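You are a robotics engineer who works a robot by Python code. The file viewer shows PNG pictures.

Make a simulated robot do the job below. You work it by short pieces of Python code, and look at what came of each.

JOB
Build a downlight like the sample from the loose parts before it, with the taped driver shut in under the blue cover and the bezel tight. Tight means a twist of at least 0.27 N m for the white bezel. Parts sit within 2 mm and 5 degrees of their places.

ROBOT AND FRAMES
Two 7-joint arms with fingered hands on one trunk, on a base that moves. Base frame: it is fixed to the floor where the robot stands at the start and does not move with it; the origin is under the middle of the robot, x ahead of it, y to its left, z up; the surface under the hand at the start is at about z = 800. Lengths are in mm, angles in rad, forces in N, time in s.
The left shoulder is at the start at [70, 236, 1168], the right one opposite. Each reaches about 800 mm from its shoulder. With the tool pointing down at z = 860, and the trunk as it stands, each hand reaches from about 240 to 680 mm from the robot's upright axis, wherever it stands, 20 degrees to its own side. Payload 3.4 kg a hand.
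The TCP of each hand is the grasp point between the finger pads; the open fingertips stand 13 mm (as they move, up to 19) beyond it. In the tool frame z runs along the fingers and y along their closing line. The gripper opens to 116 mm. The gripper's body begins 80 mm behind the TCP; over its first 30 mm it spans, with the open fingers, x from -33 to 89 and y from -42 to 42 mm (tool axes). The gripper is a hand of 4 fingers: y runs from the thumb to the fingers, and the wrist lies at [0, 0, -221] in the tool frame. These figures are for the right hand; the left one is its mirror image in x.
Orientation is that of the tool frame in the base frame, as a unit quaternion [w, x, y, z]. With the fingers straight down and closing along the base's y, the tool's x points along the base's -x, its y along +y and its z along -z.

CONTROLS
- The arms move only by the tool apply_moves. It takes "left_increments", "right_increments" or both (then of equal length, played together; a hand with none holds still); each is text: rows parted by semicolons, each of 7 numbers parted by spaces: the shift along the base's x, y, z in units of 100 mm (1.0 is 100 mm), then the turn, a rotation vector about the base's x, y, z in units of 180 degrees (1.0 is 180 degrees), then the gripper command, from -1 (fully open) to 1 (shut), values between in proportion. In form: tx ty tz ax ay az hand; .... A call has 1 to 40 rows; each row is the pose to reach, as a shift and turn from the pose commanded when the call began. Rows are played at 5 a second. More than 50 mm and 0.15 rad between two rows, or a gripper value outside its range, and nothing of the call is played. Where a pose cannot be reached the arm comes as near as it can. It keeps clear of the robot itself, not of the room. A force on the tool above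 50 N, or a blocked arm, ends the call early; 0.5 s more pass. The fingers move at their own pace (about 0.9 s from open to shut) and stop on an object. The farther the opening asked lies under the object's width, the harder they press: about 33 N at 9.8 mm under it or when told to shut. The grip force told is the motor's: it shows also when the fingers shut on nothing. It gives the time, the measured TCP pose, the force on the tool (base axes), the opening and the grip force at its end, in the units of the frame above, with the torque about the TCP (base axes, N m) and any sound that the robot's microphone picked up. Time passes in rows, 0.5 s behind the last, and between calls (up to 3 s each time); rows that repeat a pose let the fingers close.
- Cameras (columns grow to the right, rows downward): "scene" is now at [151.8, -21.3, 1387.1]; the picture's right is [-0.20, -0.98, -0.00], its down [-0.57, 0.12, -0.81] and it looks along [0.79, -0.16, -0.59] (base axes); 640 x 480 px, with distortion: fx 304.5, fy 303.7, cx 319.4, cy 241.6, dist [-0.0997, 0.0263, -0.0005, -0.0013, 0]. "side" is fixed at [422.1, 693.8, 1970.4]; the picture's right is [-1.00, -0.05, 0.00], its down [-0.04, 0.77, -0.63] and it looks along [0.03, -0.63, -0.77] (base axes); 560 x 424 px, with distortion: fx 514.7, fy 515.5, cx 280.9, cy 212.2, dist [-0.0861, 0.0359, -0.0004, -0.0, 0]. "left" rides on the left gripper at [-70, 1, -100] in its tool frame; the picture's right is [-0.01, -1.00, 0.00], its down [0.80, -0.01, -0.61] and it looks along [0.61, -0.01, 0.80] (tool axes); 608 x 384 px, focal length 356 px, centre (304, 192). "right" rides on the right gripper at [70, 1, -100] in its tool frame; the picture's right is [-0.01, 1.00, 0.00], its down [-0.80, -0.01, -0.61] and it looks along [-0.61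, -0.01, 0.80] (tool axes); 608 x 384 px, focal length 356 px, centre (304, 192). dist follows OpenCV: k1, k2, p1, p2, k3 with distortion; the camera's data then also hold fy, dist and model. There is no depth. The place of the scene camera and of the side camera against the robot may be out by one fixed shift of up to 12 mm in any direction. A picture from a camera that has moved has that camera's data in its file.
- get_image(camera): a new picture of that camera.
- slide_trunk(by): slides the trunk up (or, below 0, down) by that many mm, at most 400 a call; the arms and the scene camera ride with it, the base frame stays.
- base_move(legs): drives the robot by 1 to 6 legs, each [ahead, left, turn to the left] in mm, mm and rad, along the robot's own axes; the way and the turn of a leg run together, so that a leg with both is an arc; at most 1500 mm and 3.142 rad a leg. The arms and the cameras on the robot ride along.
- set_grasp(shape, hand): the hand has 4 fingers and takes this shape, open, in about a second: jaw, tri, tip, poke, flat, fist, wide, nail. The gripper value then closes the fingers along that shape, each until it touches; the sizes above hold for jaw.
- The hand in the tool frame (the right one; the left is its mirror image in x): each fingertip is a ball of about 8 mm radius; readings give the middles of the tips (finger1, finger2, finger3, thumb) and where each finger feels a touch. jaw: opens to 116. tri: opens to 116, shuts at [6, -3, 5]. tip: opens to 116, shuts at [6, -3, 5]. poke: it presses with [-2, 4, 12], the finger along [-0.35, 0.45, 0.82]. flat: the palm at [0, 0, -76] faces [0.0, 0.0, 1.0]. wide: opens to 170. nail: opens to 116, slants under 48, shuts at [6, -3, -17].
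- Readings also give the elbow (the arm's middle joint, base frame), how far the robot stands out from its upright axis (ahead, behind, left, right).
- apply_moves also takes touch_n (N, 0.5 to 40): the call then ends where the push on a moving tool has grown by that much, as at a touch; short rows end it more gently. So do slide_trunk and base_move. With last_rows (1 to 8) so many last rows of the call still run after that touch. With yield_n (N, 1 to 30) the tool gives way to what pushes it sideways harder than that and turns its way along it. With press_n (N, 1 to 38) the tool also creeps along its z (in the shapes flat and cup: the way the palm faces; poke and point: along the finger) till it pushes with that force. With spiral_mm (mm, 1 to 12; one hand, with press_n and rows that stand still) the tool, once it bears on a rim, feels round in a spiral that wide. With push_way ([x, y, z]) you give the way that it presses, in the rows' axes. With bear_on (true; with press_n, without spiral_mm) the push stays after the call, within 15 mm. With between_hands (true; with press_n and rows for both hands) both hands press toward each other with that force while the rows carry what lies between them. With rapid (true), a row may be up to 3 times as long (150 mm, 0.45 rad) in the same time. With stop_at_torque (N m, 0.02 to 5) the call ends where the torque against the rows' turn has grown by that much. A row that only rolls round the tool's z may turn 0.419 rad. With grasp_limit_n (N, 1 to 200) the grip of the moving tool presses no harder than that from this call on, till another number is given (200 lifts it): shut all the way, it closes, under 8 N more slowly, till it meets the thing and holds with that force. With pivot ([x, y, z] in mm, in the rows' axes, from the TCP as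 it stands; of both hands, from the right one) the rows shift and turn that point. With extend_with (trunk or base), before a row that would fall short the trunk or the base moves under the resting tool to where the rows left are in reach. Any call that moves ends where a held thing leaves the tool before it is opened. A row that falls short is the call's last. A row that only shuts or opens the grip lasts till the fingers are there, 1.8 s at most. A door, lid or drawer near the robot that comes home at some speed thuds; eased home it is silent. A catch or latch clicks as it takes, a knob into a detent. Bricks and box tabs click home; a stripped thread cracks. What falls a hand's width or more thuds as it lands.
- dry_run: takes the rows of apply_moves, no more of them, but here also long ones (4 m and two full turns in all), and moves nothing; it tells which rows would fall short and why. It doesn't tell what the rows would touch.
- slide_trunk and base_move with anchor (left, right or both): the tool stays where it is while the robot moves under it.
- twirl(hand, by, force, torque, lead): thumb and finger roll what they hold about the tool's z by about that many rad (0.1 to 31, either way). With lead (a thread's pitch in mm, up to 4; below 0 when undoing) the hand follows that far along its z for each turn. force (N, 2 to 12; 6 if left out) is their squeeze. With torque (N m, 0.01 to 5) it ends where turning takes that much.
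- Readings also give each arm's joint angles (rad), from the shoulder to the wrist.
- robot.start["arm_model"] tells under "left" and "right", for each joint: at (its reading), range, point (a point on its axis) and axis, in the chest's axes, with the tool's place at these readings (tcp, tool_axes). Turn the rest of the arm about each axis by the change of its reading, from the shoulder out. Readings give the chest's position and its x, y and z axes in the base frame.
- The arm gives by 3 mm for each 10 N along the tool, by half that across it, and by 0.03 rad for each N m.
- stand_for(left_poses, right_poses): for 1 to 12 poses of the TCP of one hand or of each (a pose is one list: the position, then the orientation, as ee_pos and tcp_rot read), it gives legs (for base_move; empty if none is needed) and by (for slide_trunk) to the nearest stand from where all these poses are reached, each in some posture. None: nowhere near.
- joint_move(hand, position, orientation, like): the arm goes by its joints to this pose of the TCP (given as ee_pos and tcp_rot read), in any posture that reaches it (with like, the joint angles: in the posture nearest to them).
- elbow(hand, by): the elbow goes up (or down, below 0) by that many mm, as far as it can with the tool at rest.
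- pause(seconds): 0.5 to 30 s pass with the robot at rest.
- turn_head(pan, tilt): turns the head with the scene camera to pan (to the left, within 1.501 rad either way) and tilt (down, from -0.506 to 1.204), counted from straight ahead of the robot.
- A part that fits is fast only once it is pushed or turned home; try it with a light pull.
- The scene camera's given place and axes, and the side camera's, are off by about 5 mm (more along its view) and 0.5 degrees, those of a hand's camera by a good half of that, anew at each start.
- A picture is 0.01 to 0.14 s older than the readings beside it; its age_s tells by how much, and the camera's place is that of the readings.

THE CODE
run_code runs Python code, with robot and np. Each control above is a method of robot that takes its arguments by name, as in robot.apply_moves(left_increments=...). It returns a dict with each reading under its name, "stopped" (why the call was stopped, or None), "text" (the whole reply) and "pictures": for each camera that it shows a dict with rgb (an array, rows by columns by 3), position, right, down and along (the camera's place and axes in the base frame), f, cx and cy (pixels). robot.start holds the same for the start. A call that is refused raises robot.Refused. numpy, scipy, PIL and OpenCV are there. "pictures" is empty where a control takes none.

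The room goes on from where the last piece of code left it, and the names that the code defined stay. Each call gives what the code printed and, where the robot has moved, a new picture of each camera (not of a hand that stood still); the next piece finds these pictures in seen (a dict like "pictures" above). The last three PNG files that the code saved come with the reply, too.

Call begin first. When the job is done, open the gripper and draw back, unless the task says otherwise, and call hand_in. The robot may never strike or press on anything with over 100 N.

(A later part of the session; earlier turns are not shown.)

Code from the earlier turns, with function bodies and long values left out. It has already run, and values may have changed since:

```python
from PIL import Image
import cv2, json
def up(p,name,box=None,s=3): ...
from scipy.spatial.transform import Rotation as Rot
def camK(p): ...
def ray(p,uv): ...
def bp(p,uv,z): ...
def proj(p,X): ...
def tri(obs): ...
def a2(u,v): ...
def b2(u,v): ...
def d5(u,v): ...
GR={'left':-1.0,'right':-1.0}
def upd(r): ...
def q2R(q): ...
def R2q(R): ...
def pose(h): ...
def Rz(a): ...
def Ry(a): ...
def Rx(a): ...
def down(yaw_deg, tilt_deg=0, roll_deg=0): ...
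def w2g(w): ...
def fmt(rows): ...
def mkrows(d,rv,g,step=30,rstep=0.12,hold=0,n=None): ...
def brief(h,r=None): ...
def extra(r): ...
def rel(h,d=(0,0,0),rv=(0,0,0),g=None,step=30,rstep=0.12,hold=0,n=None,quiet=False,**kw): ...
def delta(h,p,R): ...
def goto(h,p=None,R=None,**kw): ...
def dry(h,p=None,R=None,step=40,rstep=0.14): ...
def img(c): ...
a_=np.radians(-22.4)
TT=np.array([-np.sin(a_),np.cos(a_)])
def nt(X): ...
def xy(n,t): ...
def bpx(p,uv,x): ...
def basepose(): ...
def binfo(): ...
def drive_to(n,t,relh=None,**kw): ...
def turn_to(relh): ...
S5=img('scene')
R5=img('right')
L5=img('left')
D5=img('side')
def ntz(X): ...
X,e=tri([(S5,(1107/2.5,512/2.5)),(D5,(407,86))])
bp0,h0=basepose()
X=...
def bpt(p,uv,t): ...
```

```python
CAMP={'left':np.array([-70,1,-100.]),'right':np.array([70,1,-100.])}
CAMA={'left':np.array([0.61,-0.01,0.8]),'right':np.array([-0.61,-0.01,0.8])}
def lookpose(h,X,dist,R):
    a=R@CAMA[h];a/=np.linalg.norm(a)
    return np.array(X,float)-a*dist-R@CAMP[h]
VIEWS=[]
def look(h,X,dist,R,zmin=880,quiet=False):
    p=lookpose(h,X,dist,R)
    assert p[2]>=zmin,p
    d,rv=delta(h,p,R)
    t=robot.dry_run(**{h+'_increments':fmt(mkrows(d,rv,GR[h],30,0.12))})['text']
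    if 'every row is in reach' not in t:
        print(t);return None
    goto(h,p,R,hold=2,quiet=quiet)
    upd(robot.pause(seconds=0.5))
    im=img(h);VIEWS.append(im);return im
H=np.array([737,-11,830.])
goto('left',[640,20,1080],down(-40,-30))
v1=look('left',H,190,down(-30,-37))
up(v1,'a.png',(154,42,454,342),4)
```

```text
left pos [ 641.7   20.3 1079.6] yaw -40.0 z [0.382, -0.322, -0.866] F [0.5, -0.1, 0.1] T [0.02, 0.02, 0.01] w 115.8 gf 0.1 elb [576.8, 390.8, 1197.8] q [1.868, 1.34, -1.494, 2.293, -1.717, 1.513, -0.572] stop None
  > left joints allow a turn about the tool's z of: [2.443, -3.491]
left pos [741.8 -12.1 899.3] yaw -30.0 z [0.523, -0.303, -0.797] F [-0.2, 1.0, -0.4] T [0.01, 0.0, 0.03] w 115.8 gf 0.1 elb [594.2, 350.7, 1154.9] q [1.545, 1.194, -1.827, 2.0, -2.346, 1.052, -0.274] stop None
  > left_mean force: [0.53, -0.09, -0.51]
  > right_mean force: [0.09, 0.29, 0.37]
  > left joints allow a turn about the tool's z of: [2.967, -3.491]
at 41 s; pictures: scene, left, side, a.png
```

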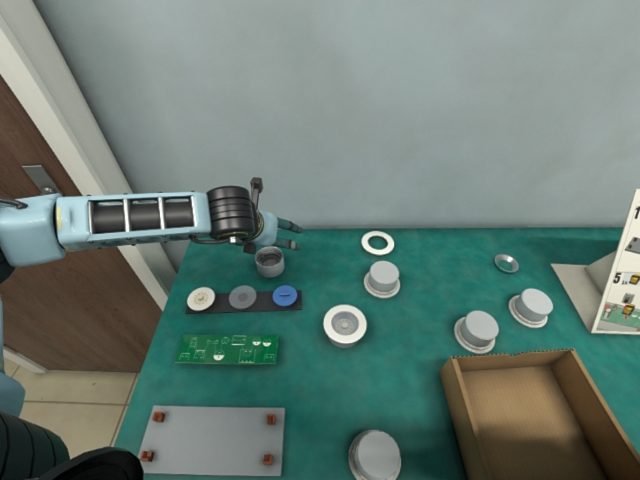

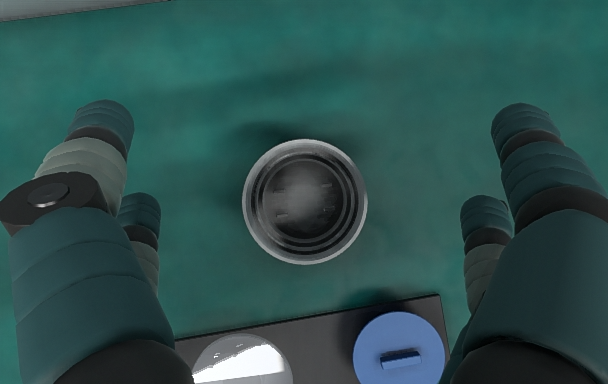

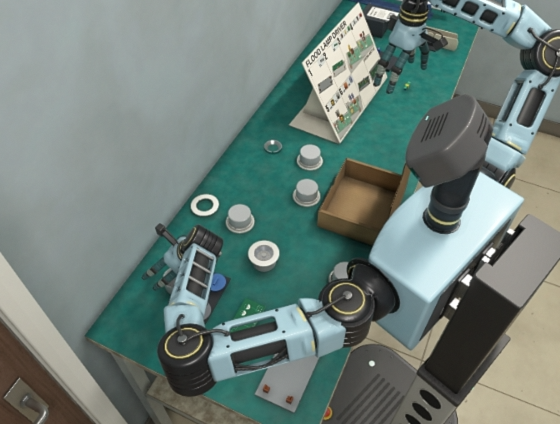

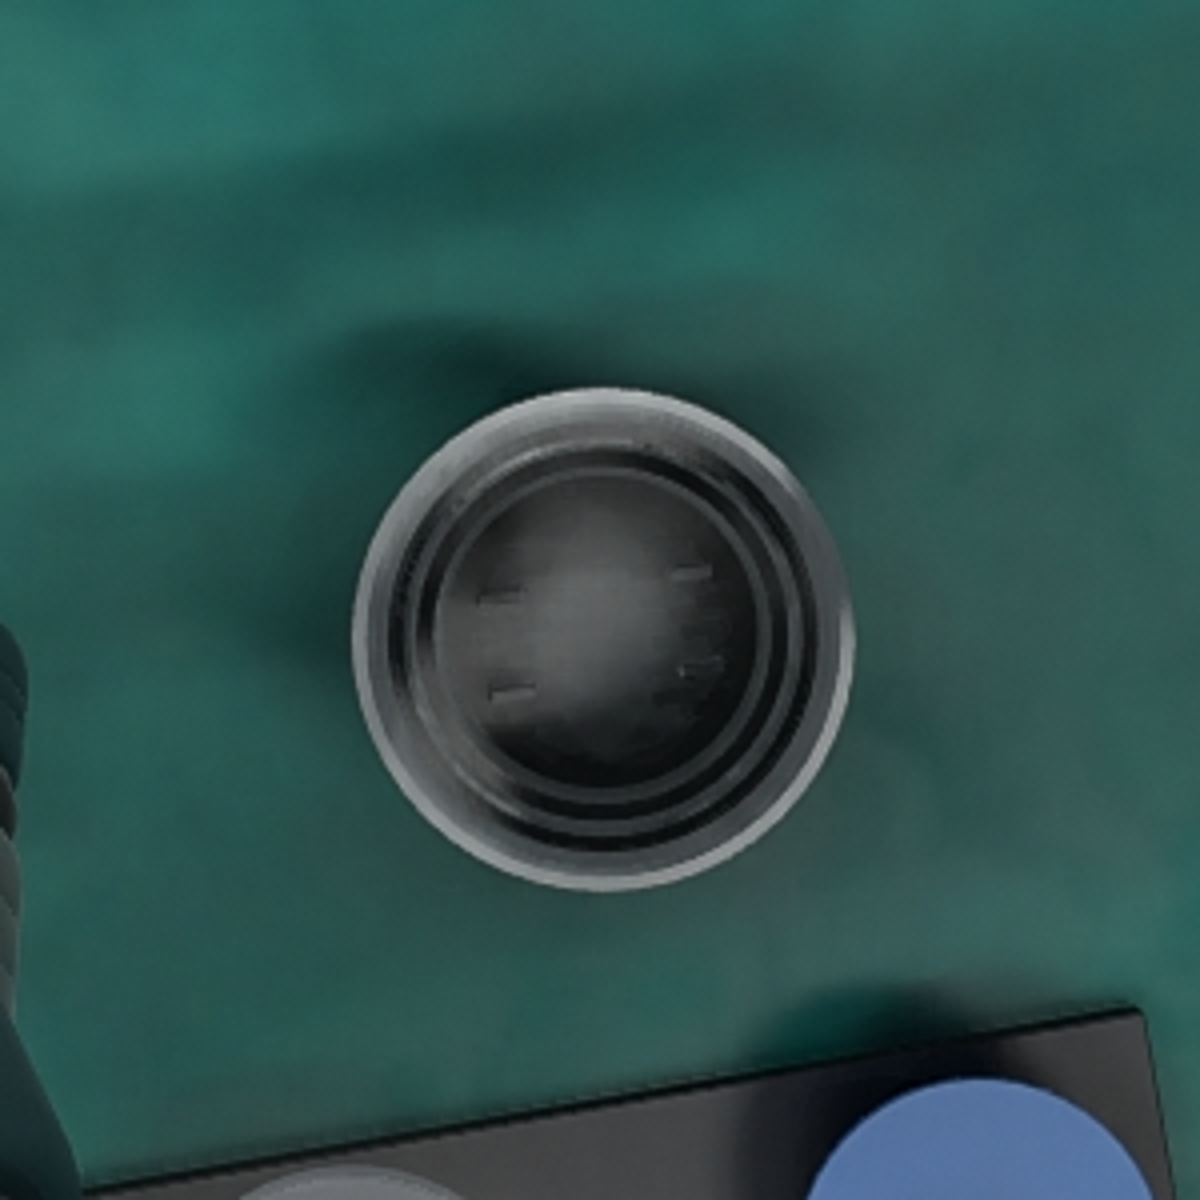

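```python
def gam(p,g=0.6):
    a=p['rgb'] if isinstance(p,dict) else p
    return (255*(a/255.)**g).astype(np.uint8)
def crop_at(p,X,half=100,s=5,g=1.0):
    u,v=proj(p,X);u=int(round(u));v=int(round(v))
    im=Image.fromarray(gam(p,g)).crop((u-half,v-half,u+half,v+half))
    return im.resize((int(2*half*s),)*2,Image.BICUBIC)
def montage(ims,name,cols=None):
    cols=cols or len(ims);w=max(i.width for i in ims);h=max(i.height for i in ims)
    rows=(len(ims)+cols-1)//cols
    M=Image.new('RGB',(w*cols,h*rows))
    for k,i in enumerate(ims): M.paste(i,((k%cols)*w,(k//cols)*h))
    M.save(name)
H=np.array([733,-9,830.])
v2=look('left',H,155,down(-30,-37),zmin=860,quiet=True)
v3=look('left',H,175,down(-30,-12),zmin=860,quiet=True)
v4=look('left',H,175,down(-100,-12),zmin=860,quiet=True)
v5=look('left',H,190,down(-170,-5),zmin=860,quiet=True)
montage([crop_at(v,H,95,4,0.65) for v in (v2,v3,v4,v5) if v is not None],'a.png',2)
brief('left')
```

```text
left hand would fall short: row 10, 11 (row 10: joint 7 at its end (1 is at the shoulder); short by 4.0 mm and 0.14 rad; another posture of the arm reaches the last pose; with extend_with the robot looks for a place from which the rows are in reach)
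left fingertips at the last pose, as now bent (base frame): [[685.0, -87.0, 883.0], [722.0, -80.0, 879.0], [699.0, 50.0, 879.0], [662.0, 43.0, 883.0]]
left pos [729.5 -35.7 874.3] yaw -100.2 z [-0.036, -0.199, -0.979] F [0.1, -1.0, 0.3] T [0.0, -0.01, -0.01] w 115.8 gf 0.0 elb [608.4, 283.8, 1147.9] q [1.506, 0.942, -1.703, 1.433, -1.478, 1.206, -2.108] stop None
at 48 s; pictures: scene, left, side, a.png
```

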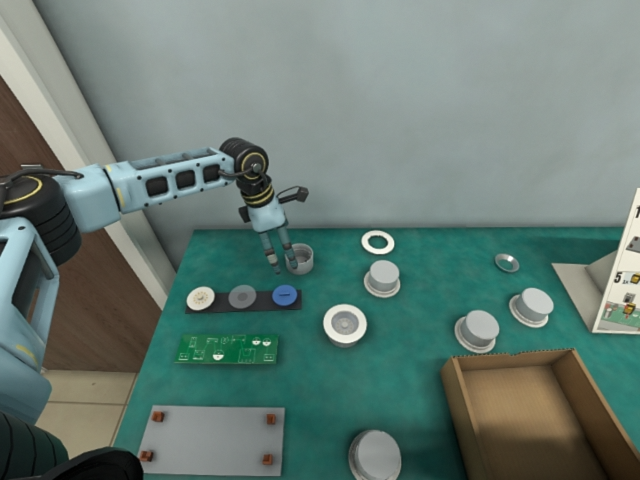

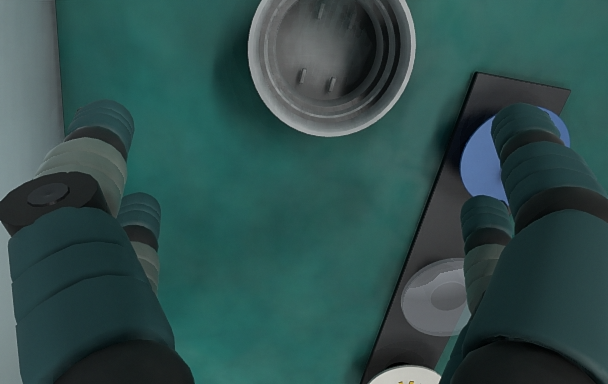

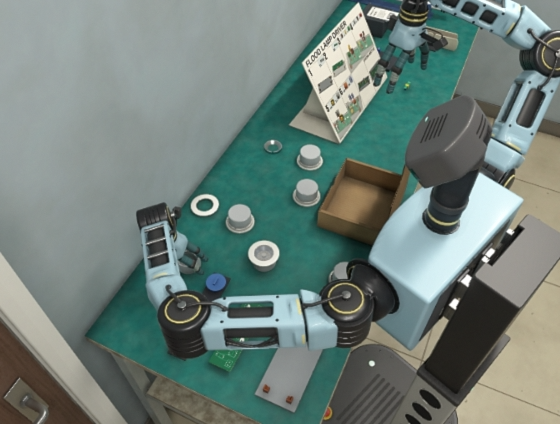

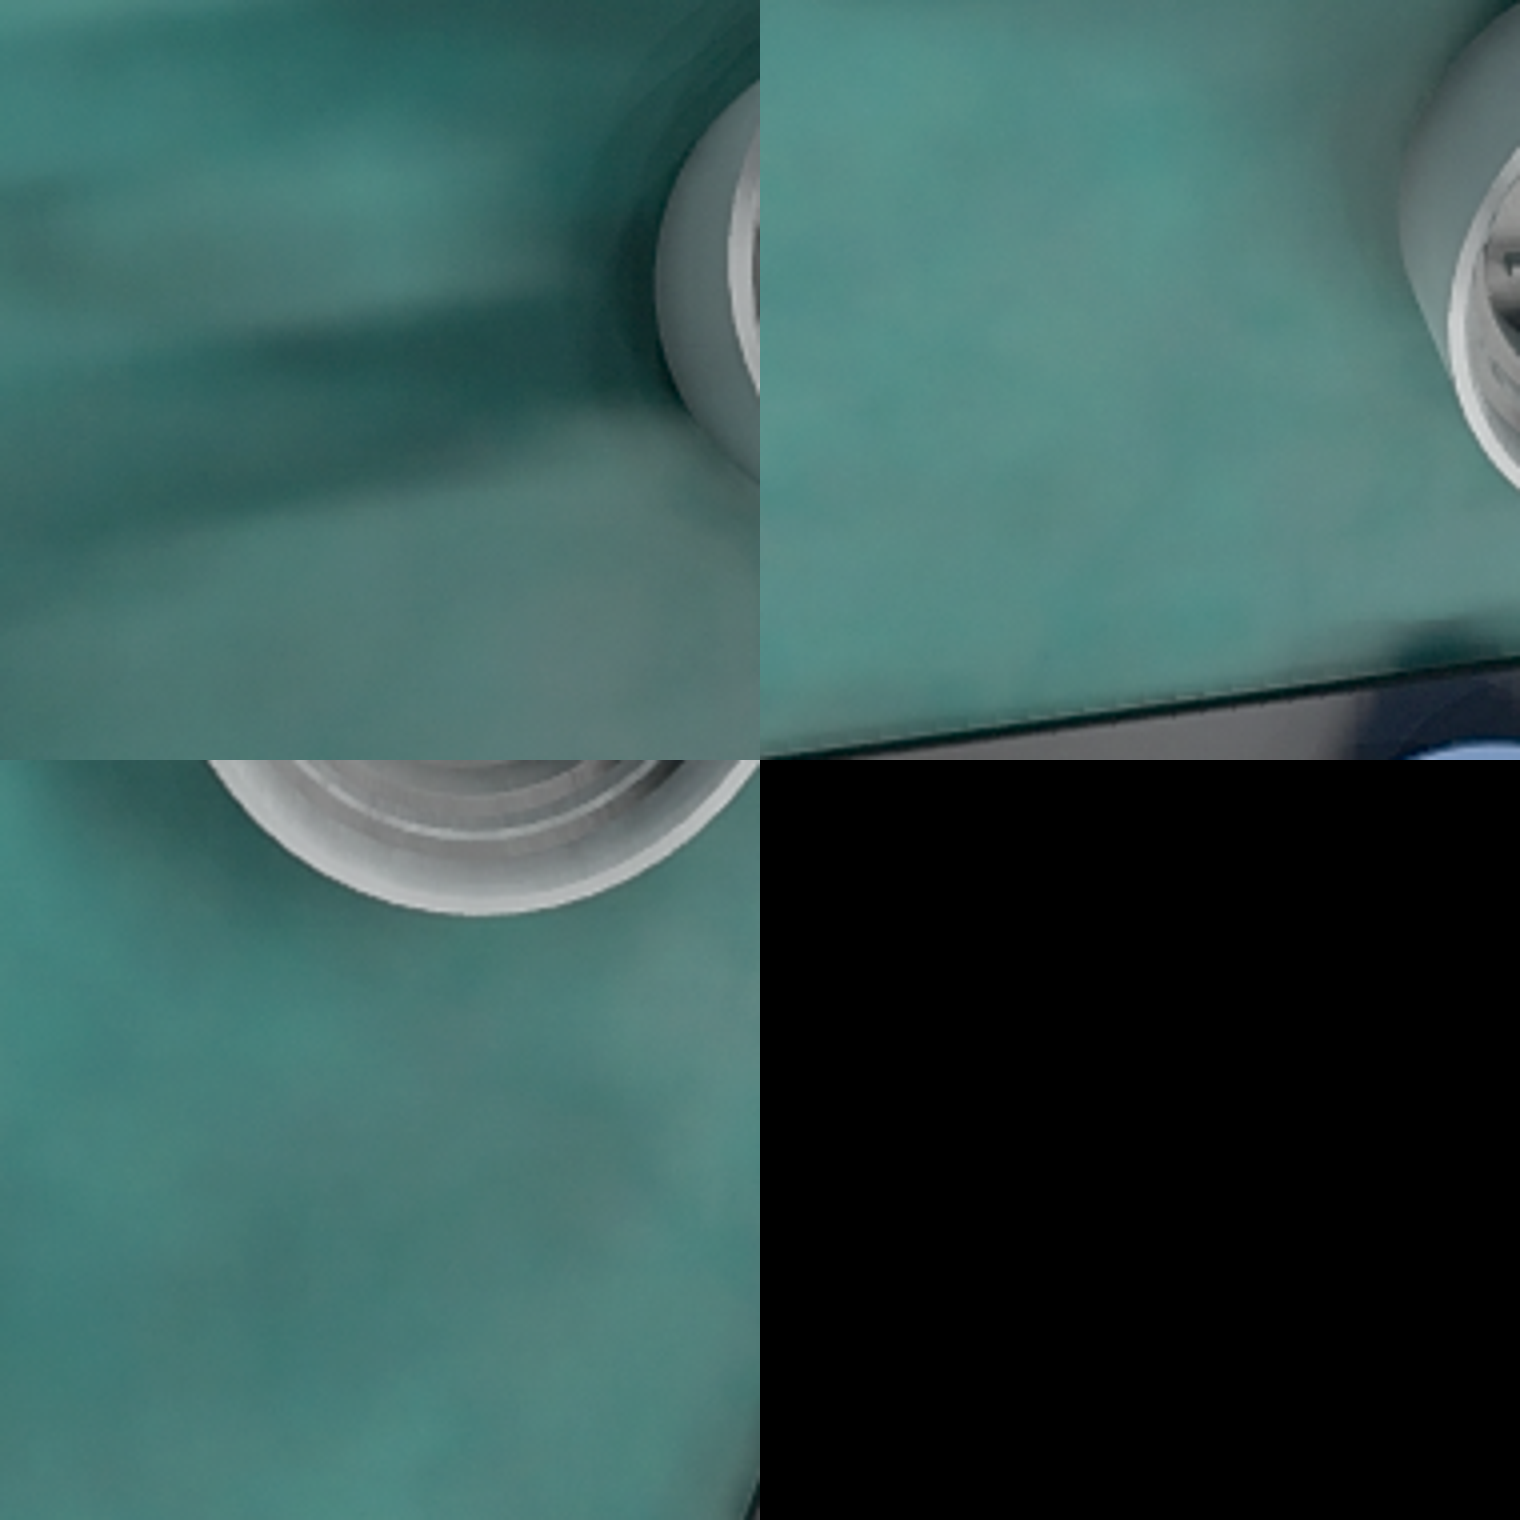

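```python
for v in (v1,v2,v3,v4):
    print(v['tcp'][0],v['position'],v['along'],v['age_s'])
montage([Image.fromarray(v['rgb']) for v in (v1,v2,v3,v4)],'a.png',2)
r=rel('left',[0,0,80])
print(r['text'])
```

```text
[741.7 -12.2 899.1] [ 737.4   -7.6 1021.5] [-0.01 -0.   -1.  ] 0.028
[739.1  -9.3 862.4] [733.8  -7.8 984.2] [-0.  0. -1.] 0.03
[755.1 -23.5 876. ] [797.4 -47.6 986.9] [-0.38  0.21 -0.9 ] 0.032
[729.5 -35.7 874.3] [720.6 -83.8 986.6] [ 0.07  0.43 -0.9 ] 0.052
left pos [728.4 -36.6 954.6] yaw -100.2 z [-0.036, -0.199, -0.979] F [-1.1, 0.5, 0.3] T [-0.01, 0.01, 0.0] w 115.8 gf 0.0 elb [608.5, 284.9, 1177.1] q [1.611, 0.963, -1.627, 1.463, -1.447, 1.37, -2.086] stop None
  > left joints allow a turn about the tool's z of: [0.873, -5.061]
clock: 48.9
left_ee_pos: [728.4, -36.6, 954.6]
left_tcp_rot: [0.065, 0.763, 0.638, -0.078]
left_wrist_force: [-1.1, 0.5, 0.3]
left_wrist_torque: [-0.01, 0.01, 0.0]
left_gripper_width: 115.8
left_grasp_force: 0.0
left_shape: jaw
left_fingertips: [[-18.8, 66.4, 4.9], [19.1, 65.6, 5.1], [19.3, -66.2, 5.6], [-18.2, -66.1, 4.8]]
left_joint angles: [1.611, 0.963, -1.627, 1.463, -1.447, 1.37, -2.086]
left_elbow: [608.5, 284.9, 1177.1]
right_ee_pos: [198.3, -320.5, 1258.5]
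right_tcp_rot: [-0.001, 0.364, 0.931, 0.001]
right_wrist_force: [0.4, 0.0, 0.8]
right_wrist_torque: [0.0, -0.04, 0.0]
right_gripper_width: 115.9
right_grasp_force: 0.1
right_shape: jaw
right_fingertips: [[19.2, 65.2, 5.1], [-19.2, 65.7, 4.8], [-18.8, -66.4, 5.1], [19.2, -65.9, 3.7]]
right_joint angles: [-0.019, 2.395, 0.571, 1.702, -0.646, 1.824, 2.091]
right_elbow: [-81.0, -238.9, 1384.1]
left joints allow a turn about the tool's z of: [0.873, -5.061]
trunk travel left (down, up): [-675.0, 265.0]
robot x, y, heading: [128.5, 131.5, -0.745]
stands out: [636.0, 263.0, 508.0, 487.0]
chest position: [127.8, 128.7, 1172.1]
chest axes: [[0.7349, -0.6782, -0.0024], [0.6782, 0.7349, -0.0002], [0.0019, -0.0015, 1.0]]
head pan, tilt: [0.353, 0.799]
at 49 s; pictures: scene, left, side, a.png
```

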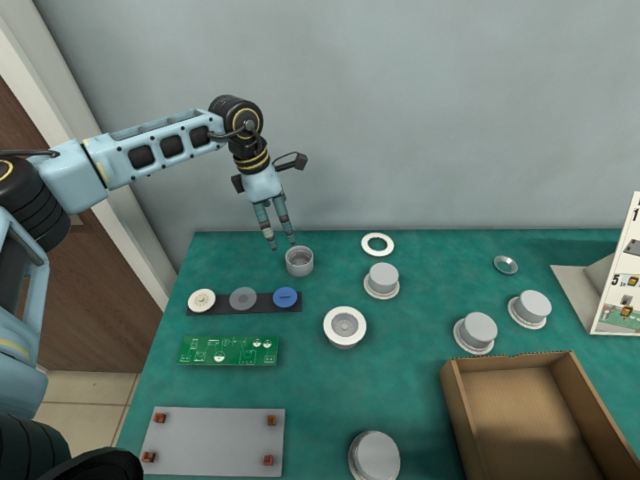

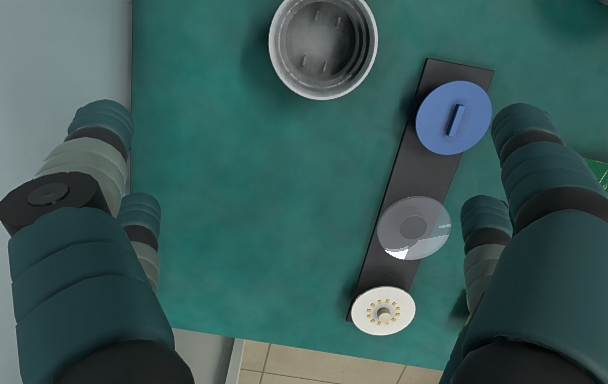

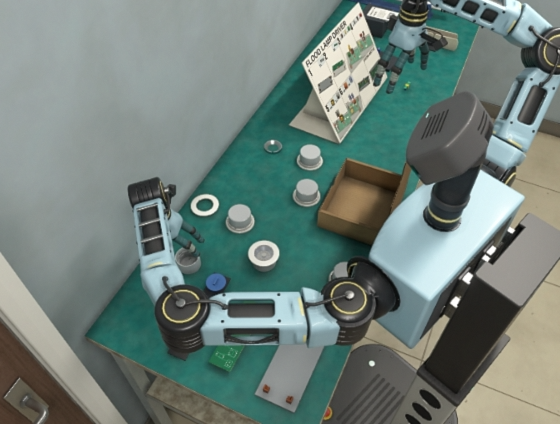

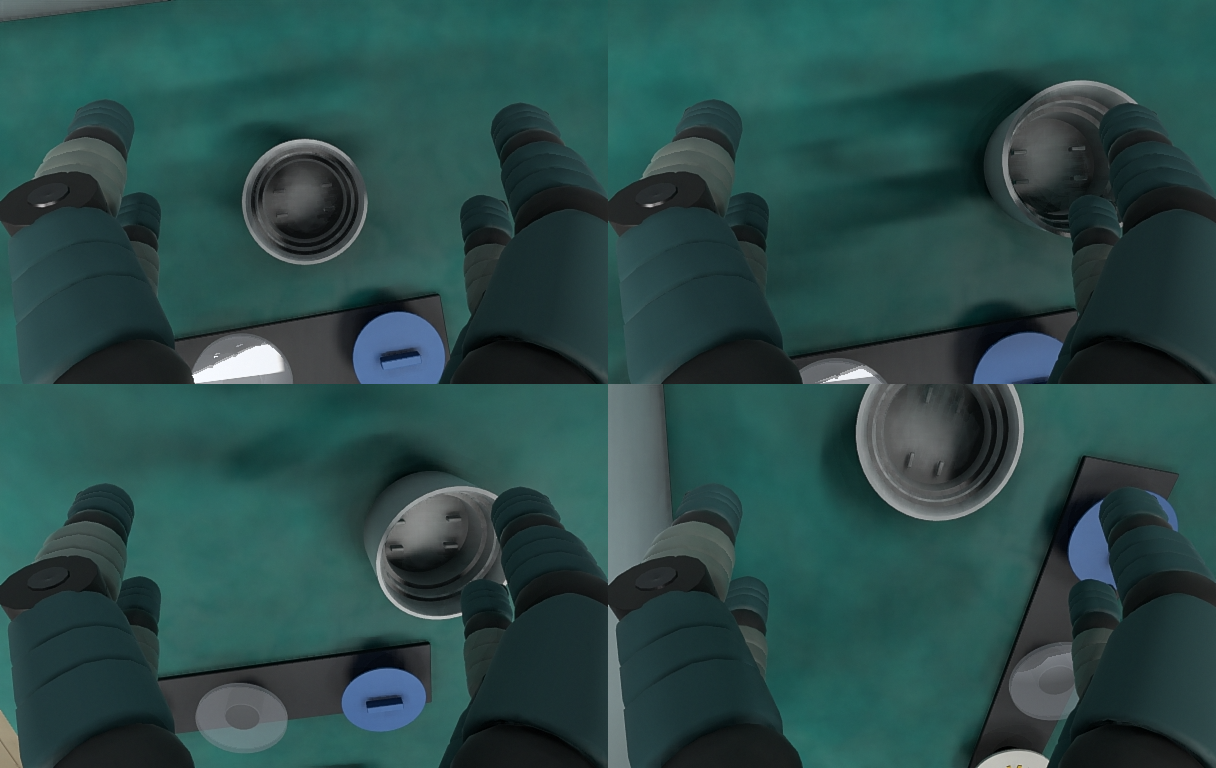

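```python
S6=img('scene')
PC=bp(S6,(227,350),805);print(PC,ntz(PC))
goto('left',[PC[0],PC[1]-30,960],down(-70,-15),quiet=True)
CAL=[]
for yaw,tilt,roll,dist in [(-70,-15,0,230),(-120,-10,0,240),(-110,-35,0,210),(-60,-40,15,210),(-30,-37,0,200),(-25,-5,0,250),(10,-20,-15,230),(50,-15,0,240),(80,0,0,260),(30,0,0,330),(-40,-30,0,330)]:
    v=look('left',PC,dist,down(yaw,tilt,roll),zmin=880,quiet=True)
    if v is not None: CAL.append(v)
print(len(CAL));brief('left')
montage([Image.fromarray(v['rgb']) for v in CAL],'a.png',3)
```

```text
[553.14 129.97 805.  ] [461.87 330.95 805.  ]
left hand would fall short: row 1, 2, 3, 4, 5, 6 (row 1: joint 4 at its end (1 is at the shoulder); short by 2.0 mm and 0.07 rad; the last pose is in reach with the trunk moved by 100.0 mm; with extend_with the robot looks for a place from which the rows are in reach)
left fingertips at the last pose, as now bent (base frame): [[608.0, 176.0, 890.0], [582.0, 191.0, 867.0], [516.0, 77.0, 868.0], [542.0, 62.0, 890.0]]
left hand would fall short: row 7, 8, 9, 10, 11 (row 7: joint 4 at its end (1 is at the shoulder); short by 10.0 mm and 0.105 rad; the last pose is in reach with the trunk moved by -150.0 mm; with extend_with the robot looks for a place from which the rows are in reach)
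left fingertips at the last pose, as now bent (base frame): [[636.0, 149.0, 1016.0], [611.0, 170.0, 996.0], [527.0, 68.0, 996.0], [552.0, 47.0, 1015.0]]
9
left pos [662.4 197.6 968.5] yaw 30.0 z [0.003, -0.003, -1.0] F [0.3, -0.7, 1.0] T [0.07, 0.02, 0.01] w 115.8 gf 0.1 elb [516.6, 467.1, 1185.9] q [1.326, 1.719, -1.281, 2.136, -1.518, 1.59, 0.12] stop None
at 74 s; pictures: scene, left, side, a.png
```

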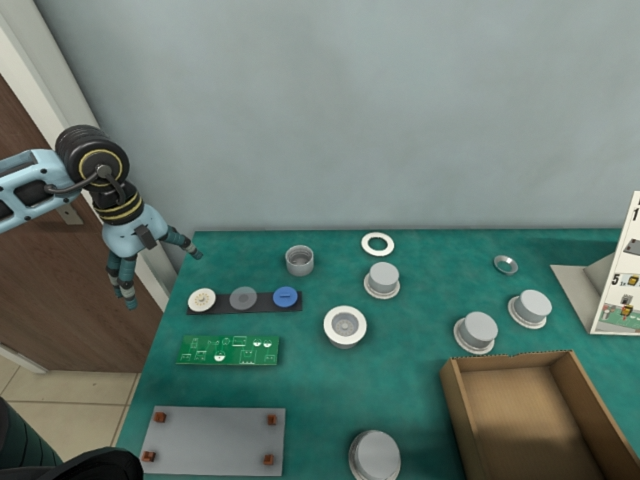

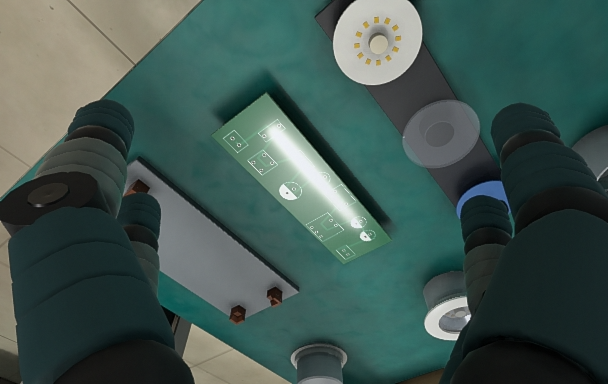

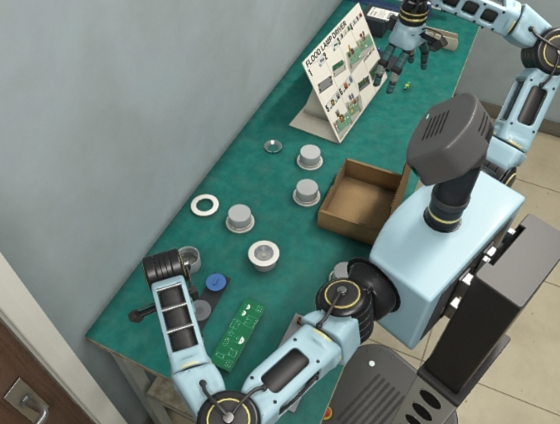

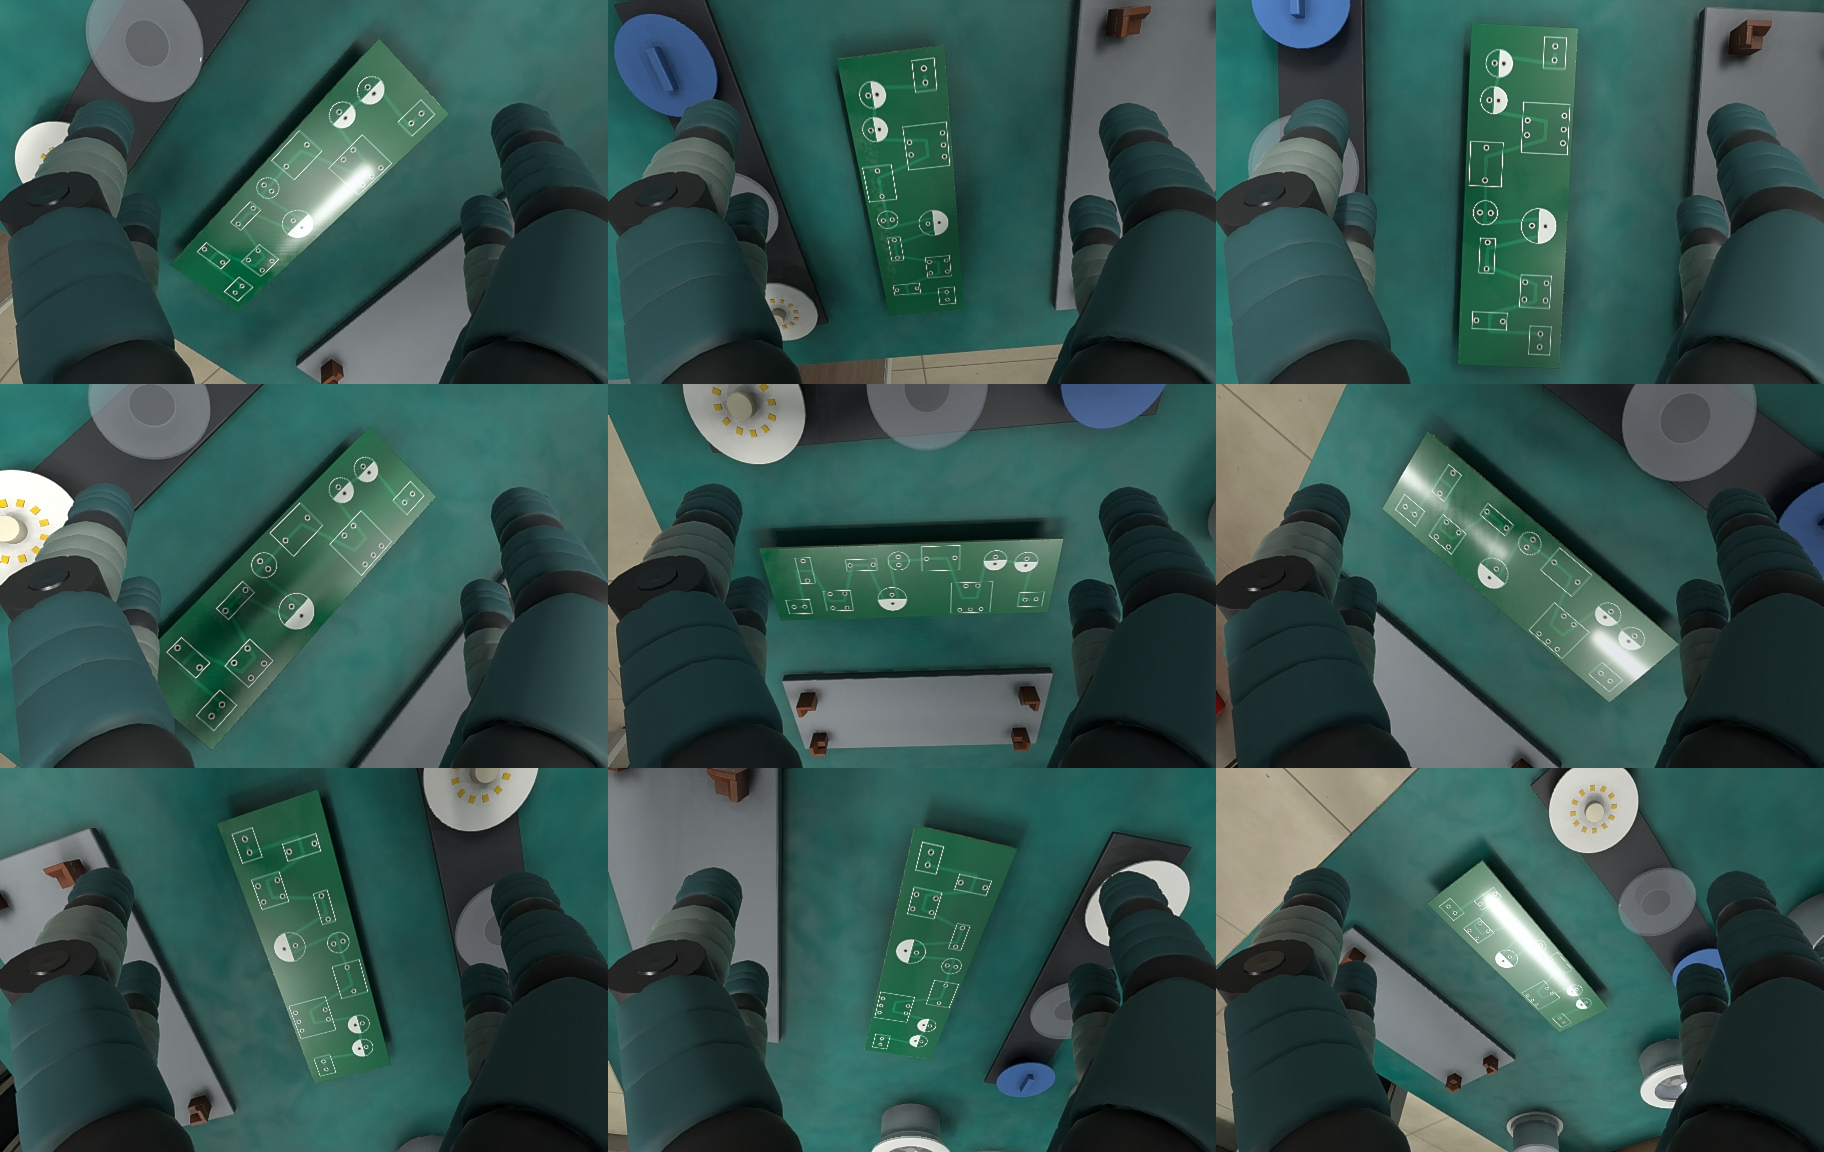

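```python
from scipy.optimize import least_squares
from scipy import ndimage as ndi
big=[(297,224),(933-608,223),(1538-1216,226),(296,611-384),(892-608,599-384),(1493-1216,573-384),(289,947-768),(910-608,951-768),(1506-1216,959-768)]
X0,e=tri(list(zip(CAL,big)));print(X0,e)
def rect(p,c,z,sx,sy,res=0.25,ang=0.0):
    xs=np.arange(-sx,sx,res);ys=np.arange(-sy,sy,res)
    gx,gy=np.meshgrid(xs,ys)
    ca,sa=np.cos(ang),np.sin(ang)
    # image right = -t (to the robot's right), image up = +n  when ang = a_
    W=np.stack([c[0]+(-gy)*ca+(gx)*sa, c[1]+(-gy)*sa-(gx)*ca, np.full_like(gx,z)],-1)
    K,d,R,cc=camK(p)
    if np.any(d):
        uv=proj(p,W.reshape(-1,3)).reshape(gx.shape+(2,))
    else:
        Y=(W-cc)@R.T;uv=np.stack([K[0,0]*Y[...,0]/Y[...,2]+K[0,2],K[1,1]*Y[...,1]/Y[...,2]+K[1,2]],-1)
    o=cv2.remap(p['rgb'],uv[...,0].astype(np.float32),uv[...,1].astype(np.float32),cv2.INTER_CUBIC)
    return o,W
def hp(o):
    g=o[...,0].astype(np.float32)
    return cv2.GaussianBlur(g,(0,0),2)-cv2.GaussianBlur(g,(0,0),8)
RS=[rect(v,X0,X0[2],125,55,0.25,a_) for v in CAL]
montage([Image.fromarray(o) for o,W in RS[:4]],'a.png',2)
```

```text
[551.57 148.22 818.37] [array([-1.6, -2.1]), array([-4.2, -1.3]), array([-4.3, -3.4]), array([-2.3, -4.2]), array([-1.5,  1.2]), array([-3.7, -0. ]), array([-4.5,  0.5]), array([-4.3,  1.3]), array([-2.8, -0.3])]
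at 74 s; pictures: a.png
```

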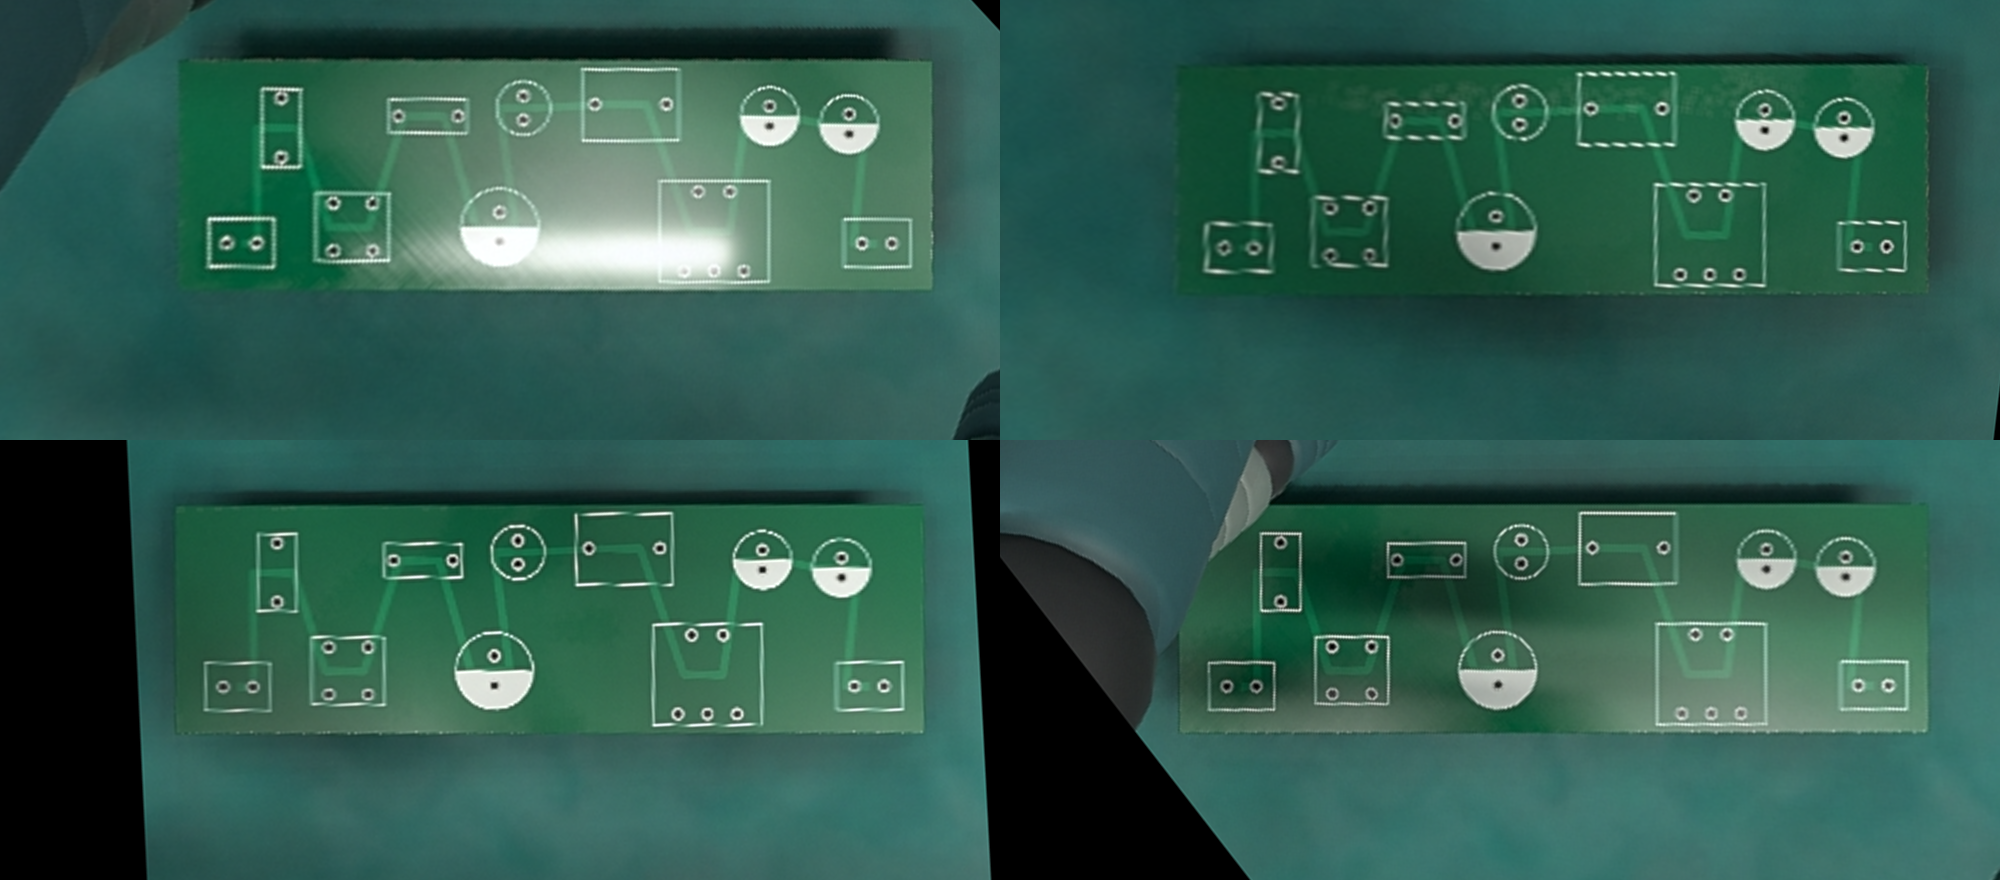

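```python
feat=[(238,246),(348,230),(277,132),(423,120),(518,112),(624,108),(494,230),(707,215),(707,265),(762,120),(841,128),(869,246)]
ref=hp(RS[2][0]);obs=[]
for i,(o,W) in enumerate(RS):
    g=hp(o)
    for j,(u,v) in enumerate(feat):
        T=ref[v-40:v+40,u-44:u+44];Sx=g[v-70:v+70,u-74:u+74]
        m=cv2.matchTemplate(Sx,T,cv2.TM_CCOEFF_NORMED)
        _,mx,_,(a,b)=cv2.minMaxLoc(m)
        if mx<0.7 or not(0<a<m.shape[1]-1 and 0<b<m.shape[0]-1): continue
        da=0.5*(m[b,a-1]-m[b,a+1])/(m[b,a-1]-2*m[b,a]+m[b,a+1]);db=0.5*(m[b-1,a]-m[b+1,a])/(m[b-1,a]-2*m[b,a]+m[b+1,a])
        uu=u+a+da-30;vv=v+b+db-30
        Xw=np.array([ndi.map_coordinates(W[...,k],[[vv],[uu]],order=1)[0] for k in range(3)])
        obs.append((i,j,proj(CAL[i],Xw)))
print(len(obs),np.bincount([o[0] for o in obs]))
def corr(p,c):
    K,d,R,cc=camK(p)
    q=dict(p)
    R2=Rot.from_rotvec(c[3:6]).as_matrix()@R
    q['position']=cc+R.T@c[:3];q['right'],q['down'],q['along']=R2
    if len(c)>6: q['f']=p['f']*(1+c[6])
    return q
P0=np.array([RS[2][1][v,u] for u,v in feat])
nV=len(CAL)
def unpack(x): return x[:7],x[7:7+24].reshape(12,2),x[31],x[32:].reshape(nV,6)
def res(x,sp=0.4,sr=0.0015,sf=0.003):
    c,pp,z,dv=unpack(x)
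    cams=[corr(corr(CAL[i],dv[i]),c) for i in range(nV)]
    X=np.c_[pp,np.full(12,z)]
    U=[proj(cm,X) for cm in cams]
    e=np.concatenate([(U[i][j]-uv)/0.25 for i,j,uv in obs])
    return np.r_[e,(dv[:,:3]/sp).ravel(),(dv[:,3:]/sr).ravel(),c[:3]/4,c[3:6]/0.008,c[6]/sf]
x0=np.r_[np.zeros(7),P0[:,:2].ravel(),X0[2],np.zeros(nV*6)]
s=least_squares(res,x0,x_scale='jac')
c,pp,z,dv=unpack(s.x)
cov=np.linalg.inv(s.jac.T@s.jac);sd=np.sqrt(np.diag(cov))
print('c',c[:3],np.degrees(c[3:6]),c[6],'sd',sd[:3],np.degrees(sd[3:6]),sd[6]);print('z',z,sd[31])
print('rms px',np.sqrt(np.mean(s.fun[:2*len(obs)]**2))*0.25)
print(np.c_[dv[:,:3],np.degrees(dv[:,3:])])
for v in CAL:
    p,R=v['tcp'];K,d,Rc,cc=camK(v);print(R.T@(cc-p),np.round(R.T@Rc[2],4).tolist(),np.round(R.T@Rc[0],4).tolist())
```

```text
103 [11 12 12 12 12 12 12 12  8]
c [-2.13 -1.37 -1.57] [ 0.07  0.13 -0.01] 0.00012495616128049416 sd [0.55 0.4  1.58] [0.08 0.13 0.26] 0.0027006422602605176
z 816.7009200698449 0.7307165073030731
rms px 0.0556190014598734
[[ 0.29 -0.1   0.25 -0.02 -0.07  0.05]
 [-0.22  0.3  -0.19  0.06  0.04  0.01]
 [-0.2   0.24 -0.38  0.03  0.03 -0.02]
 [ 0.01 -0.28 -0.62 -0.02  0.01 -0.05]
 [ 0.33  0.45 -0.53  0.1  -0.06  0.  ]
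 [ 0.23 -0.14  0.86 -0.02 -0.05 -0.02]
 [-0.32 -0.05  0.7  -0.04  0.05  0.05]
 [-0.   -0.09  0.01 -0.01  0.02 -0.03]
 [-0.12 -0.35 -0.12 -0.08  0.02  0.01]]
[-70.46   0.53 -99.57] [0.607, -0.0061, 0.7947] [-0.0085, -1.0, -0.0012]
[-70.66  -0.91 -98.16] [0.6075, -0.0068, 0.7943] [-0.0114, -0.9999, 0.0001]
[-70.7   -1.03 -97.49] [0.6069, -0.0061, 0.7948] [-0.0088, -1.0, -0.0009]
[-68.16   0.44 -98.19] [0.6051, -0.0077, 0.7961] [-0.0109, -0.9999, -0.0014]
[-69.13   1.53 -98.08] [0.6058, -0.0051, 0.7956] [-0.0089, -1.0, 0.0004]
[ -69.27    1.64 -100.57] [0.6066, -0.007, 0.795] [-0.0104, -0.9999, -0.0009]
[-70.19   1.37 -99.22] [0.6088, -0.0085, 0.7933] [-0.0108, -0.9999, -0.0024]
[-68.54   1.99 -99.38] [0.6065, -0.0072, 0.7951] [-0.0114, -0.9999, -0.0003]
[-68.23  -0.43 -99.84] [0.6059, -0.0032, 0.7955] [-0.008, -1.0, 0.0021]
at 74 s; pictures: none, as the robot has not moved
```

```python
CC={'left':c[:6].copy(),'right':np.zeros(6)}
def cimg(h):
    p=img(h);q=corr(p,CC[h]);q['raw']=p;return q
def look(h,X,dist,R,zmin=880,quiet=True):
    p=lookpose(h,X,dist,R)
    assert p[2]>=zmin,p
    d,rv=delta(h,p,R)
    t=robot.dry_run(**{h+'_increments':fmt(mkrows(d,rv,GR[h],30,0.12))})['text']
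    if 'every row is in reach' not in t:
        print(t);return None
    goto(h,p,R,hold=2,quiet=quiet)
    upd(robot.pause(seconds=0.5))
    im=cimg(h);VIEWS.append(im);return im
print(robot.get_image(camera='left')['text'])
LED=np.array([692,160,808.]);LENS=np.array([662,73,808.]);BLUE=np.array([631,-14,808.])
w1=look('left',LED,240,down(0,10))
w2=look('left',LED,210,down(-40,-25))
w3=look('left',LENS,205,down(-30,-35))
w4=look('left',BLUE,205,down(-30,-35))
w5=look('left',BLUE,300,down(-110,15),zmin=885)
montage([crop_at(v,X,75,4.5,0.8) for v,X in ((w1,LED),(w2,LED),(w3,LENS),(w4,BLUE),(w5,BLUE),(w5,LENS)) if v is not None],'a.png',3)
brief('left')
```

```text
taken
left pos [ 583.7 -149.5  911.3] yaw -109.9 z [0.09, 0.248, -0.965] F [0.2, 0.9, -0.1] T [-0.02, 0.01, 0.02] w 115.8 gf 0.0 elb [564.5, 102.7, 1138.1] q [1.456, 0.25, -1.525, 1.169, -1.752, 1.798, -1.833] stop None
at 89 s; pictures: scene, left, side
```

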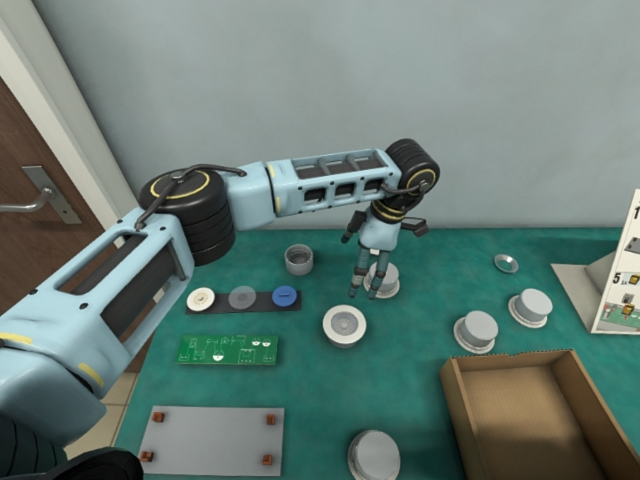

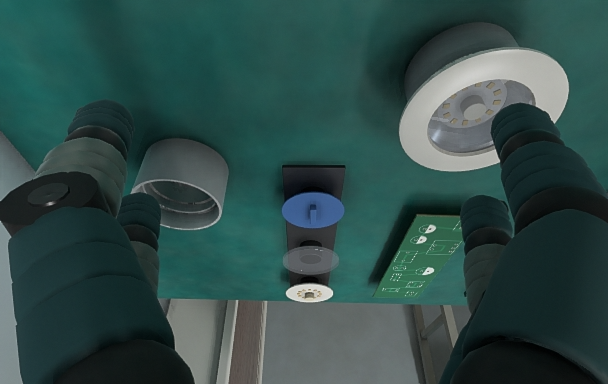

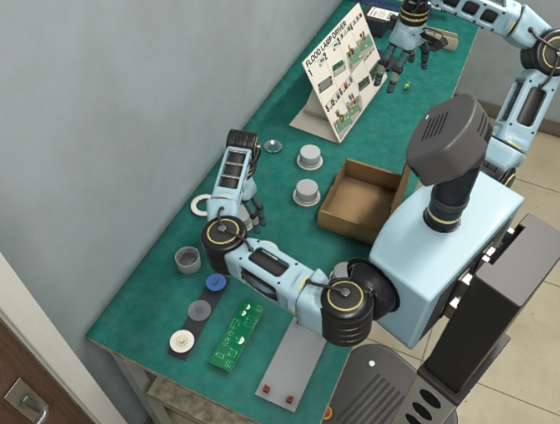

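```python
ims=[crop_at(v,X,75,4.5,0.8) for v,X in ((w1,LED),(w2,LED),(w3,LENS),(w4,BLUE),(w5,BLUE),(w5,LENS)) if v is not None]
print(len(ims),[i.size for i in ims])
montage(ims[:2],'m1.png',2);montage(ims[2:4],'m2.png',2);montage(ims[4:],'m3.png',2)
```

```text
6 [(675, 675), (675, 675), (675, 675), (675, 675), (675, 675), (675, 675)]
at 89 s; pictures: m1.png, m2.png, m3.png
```

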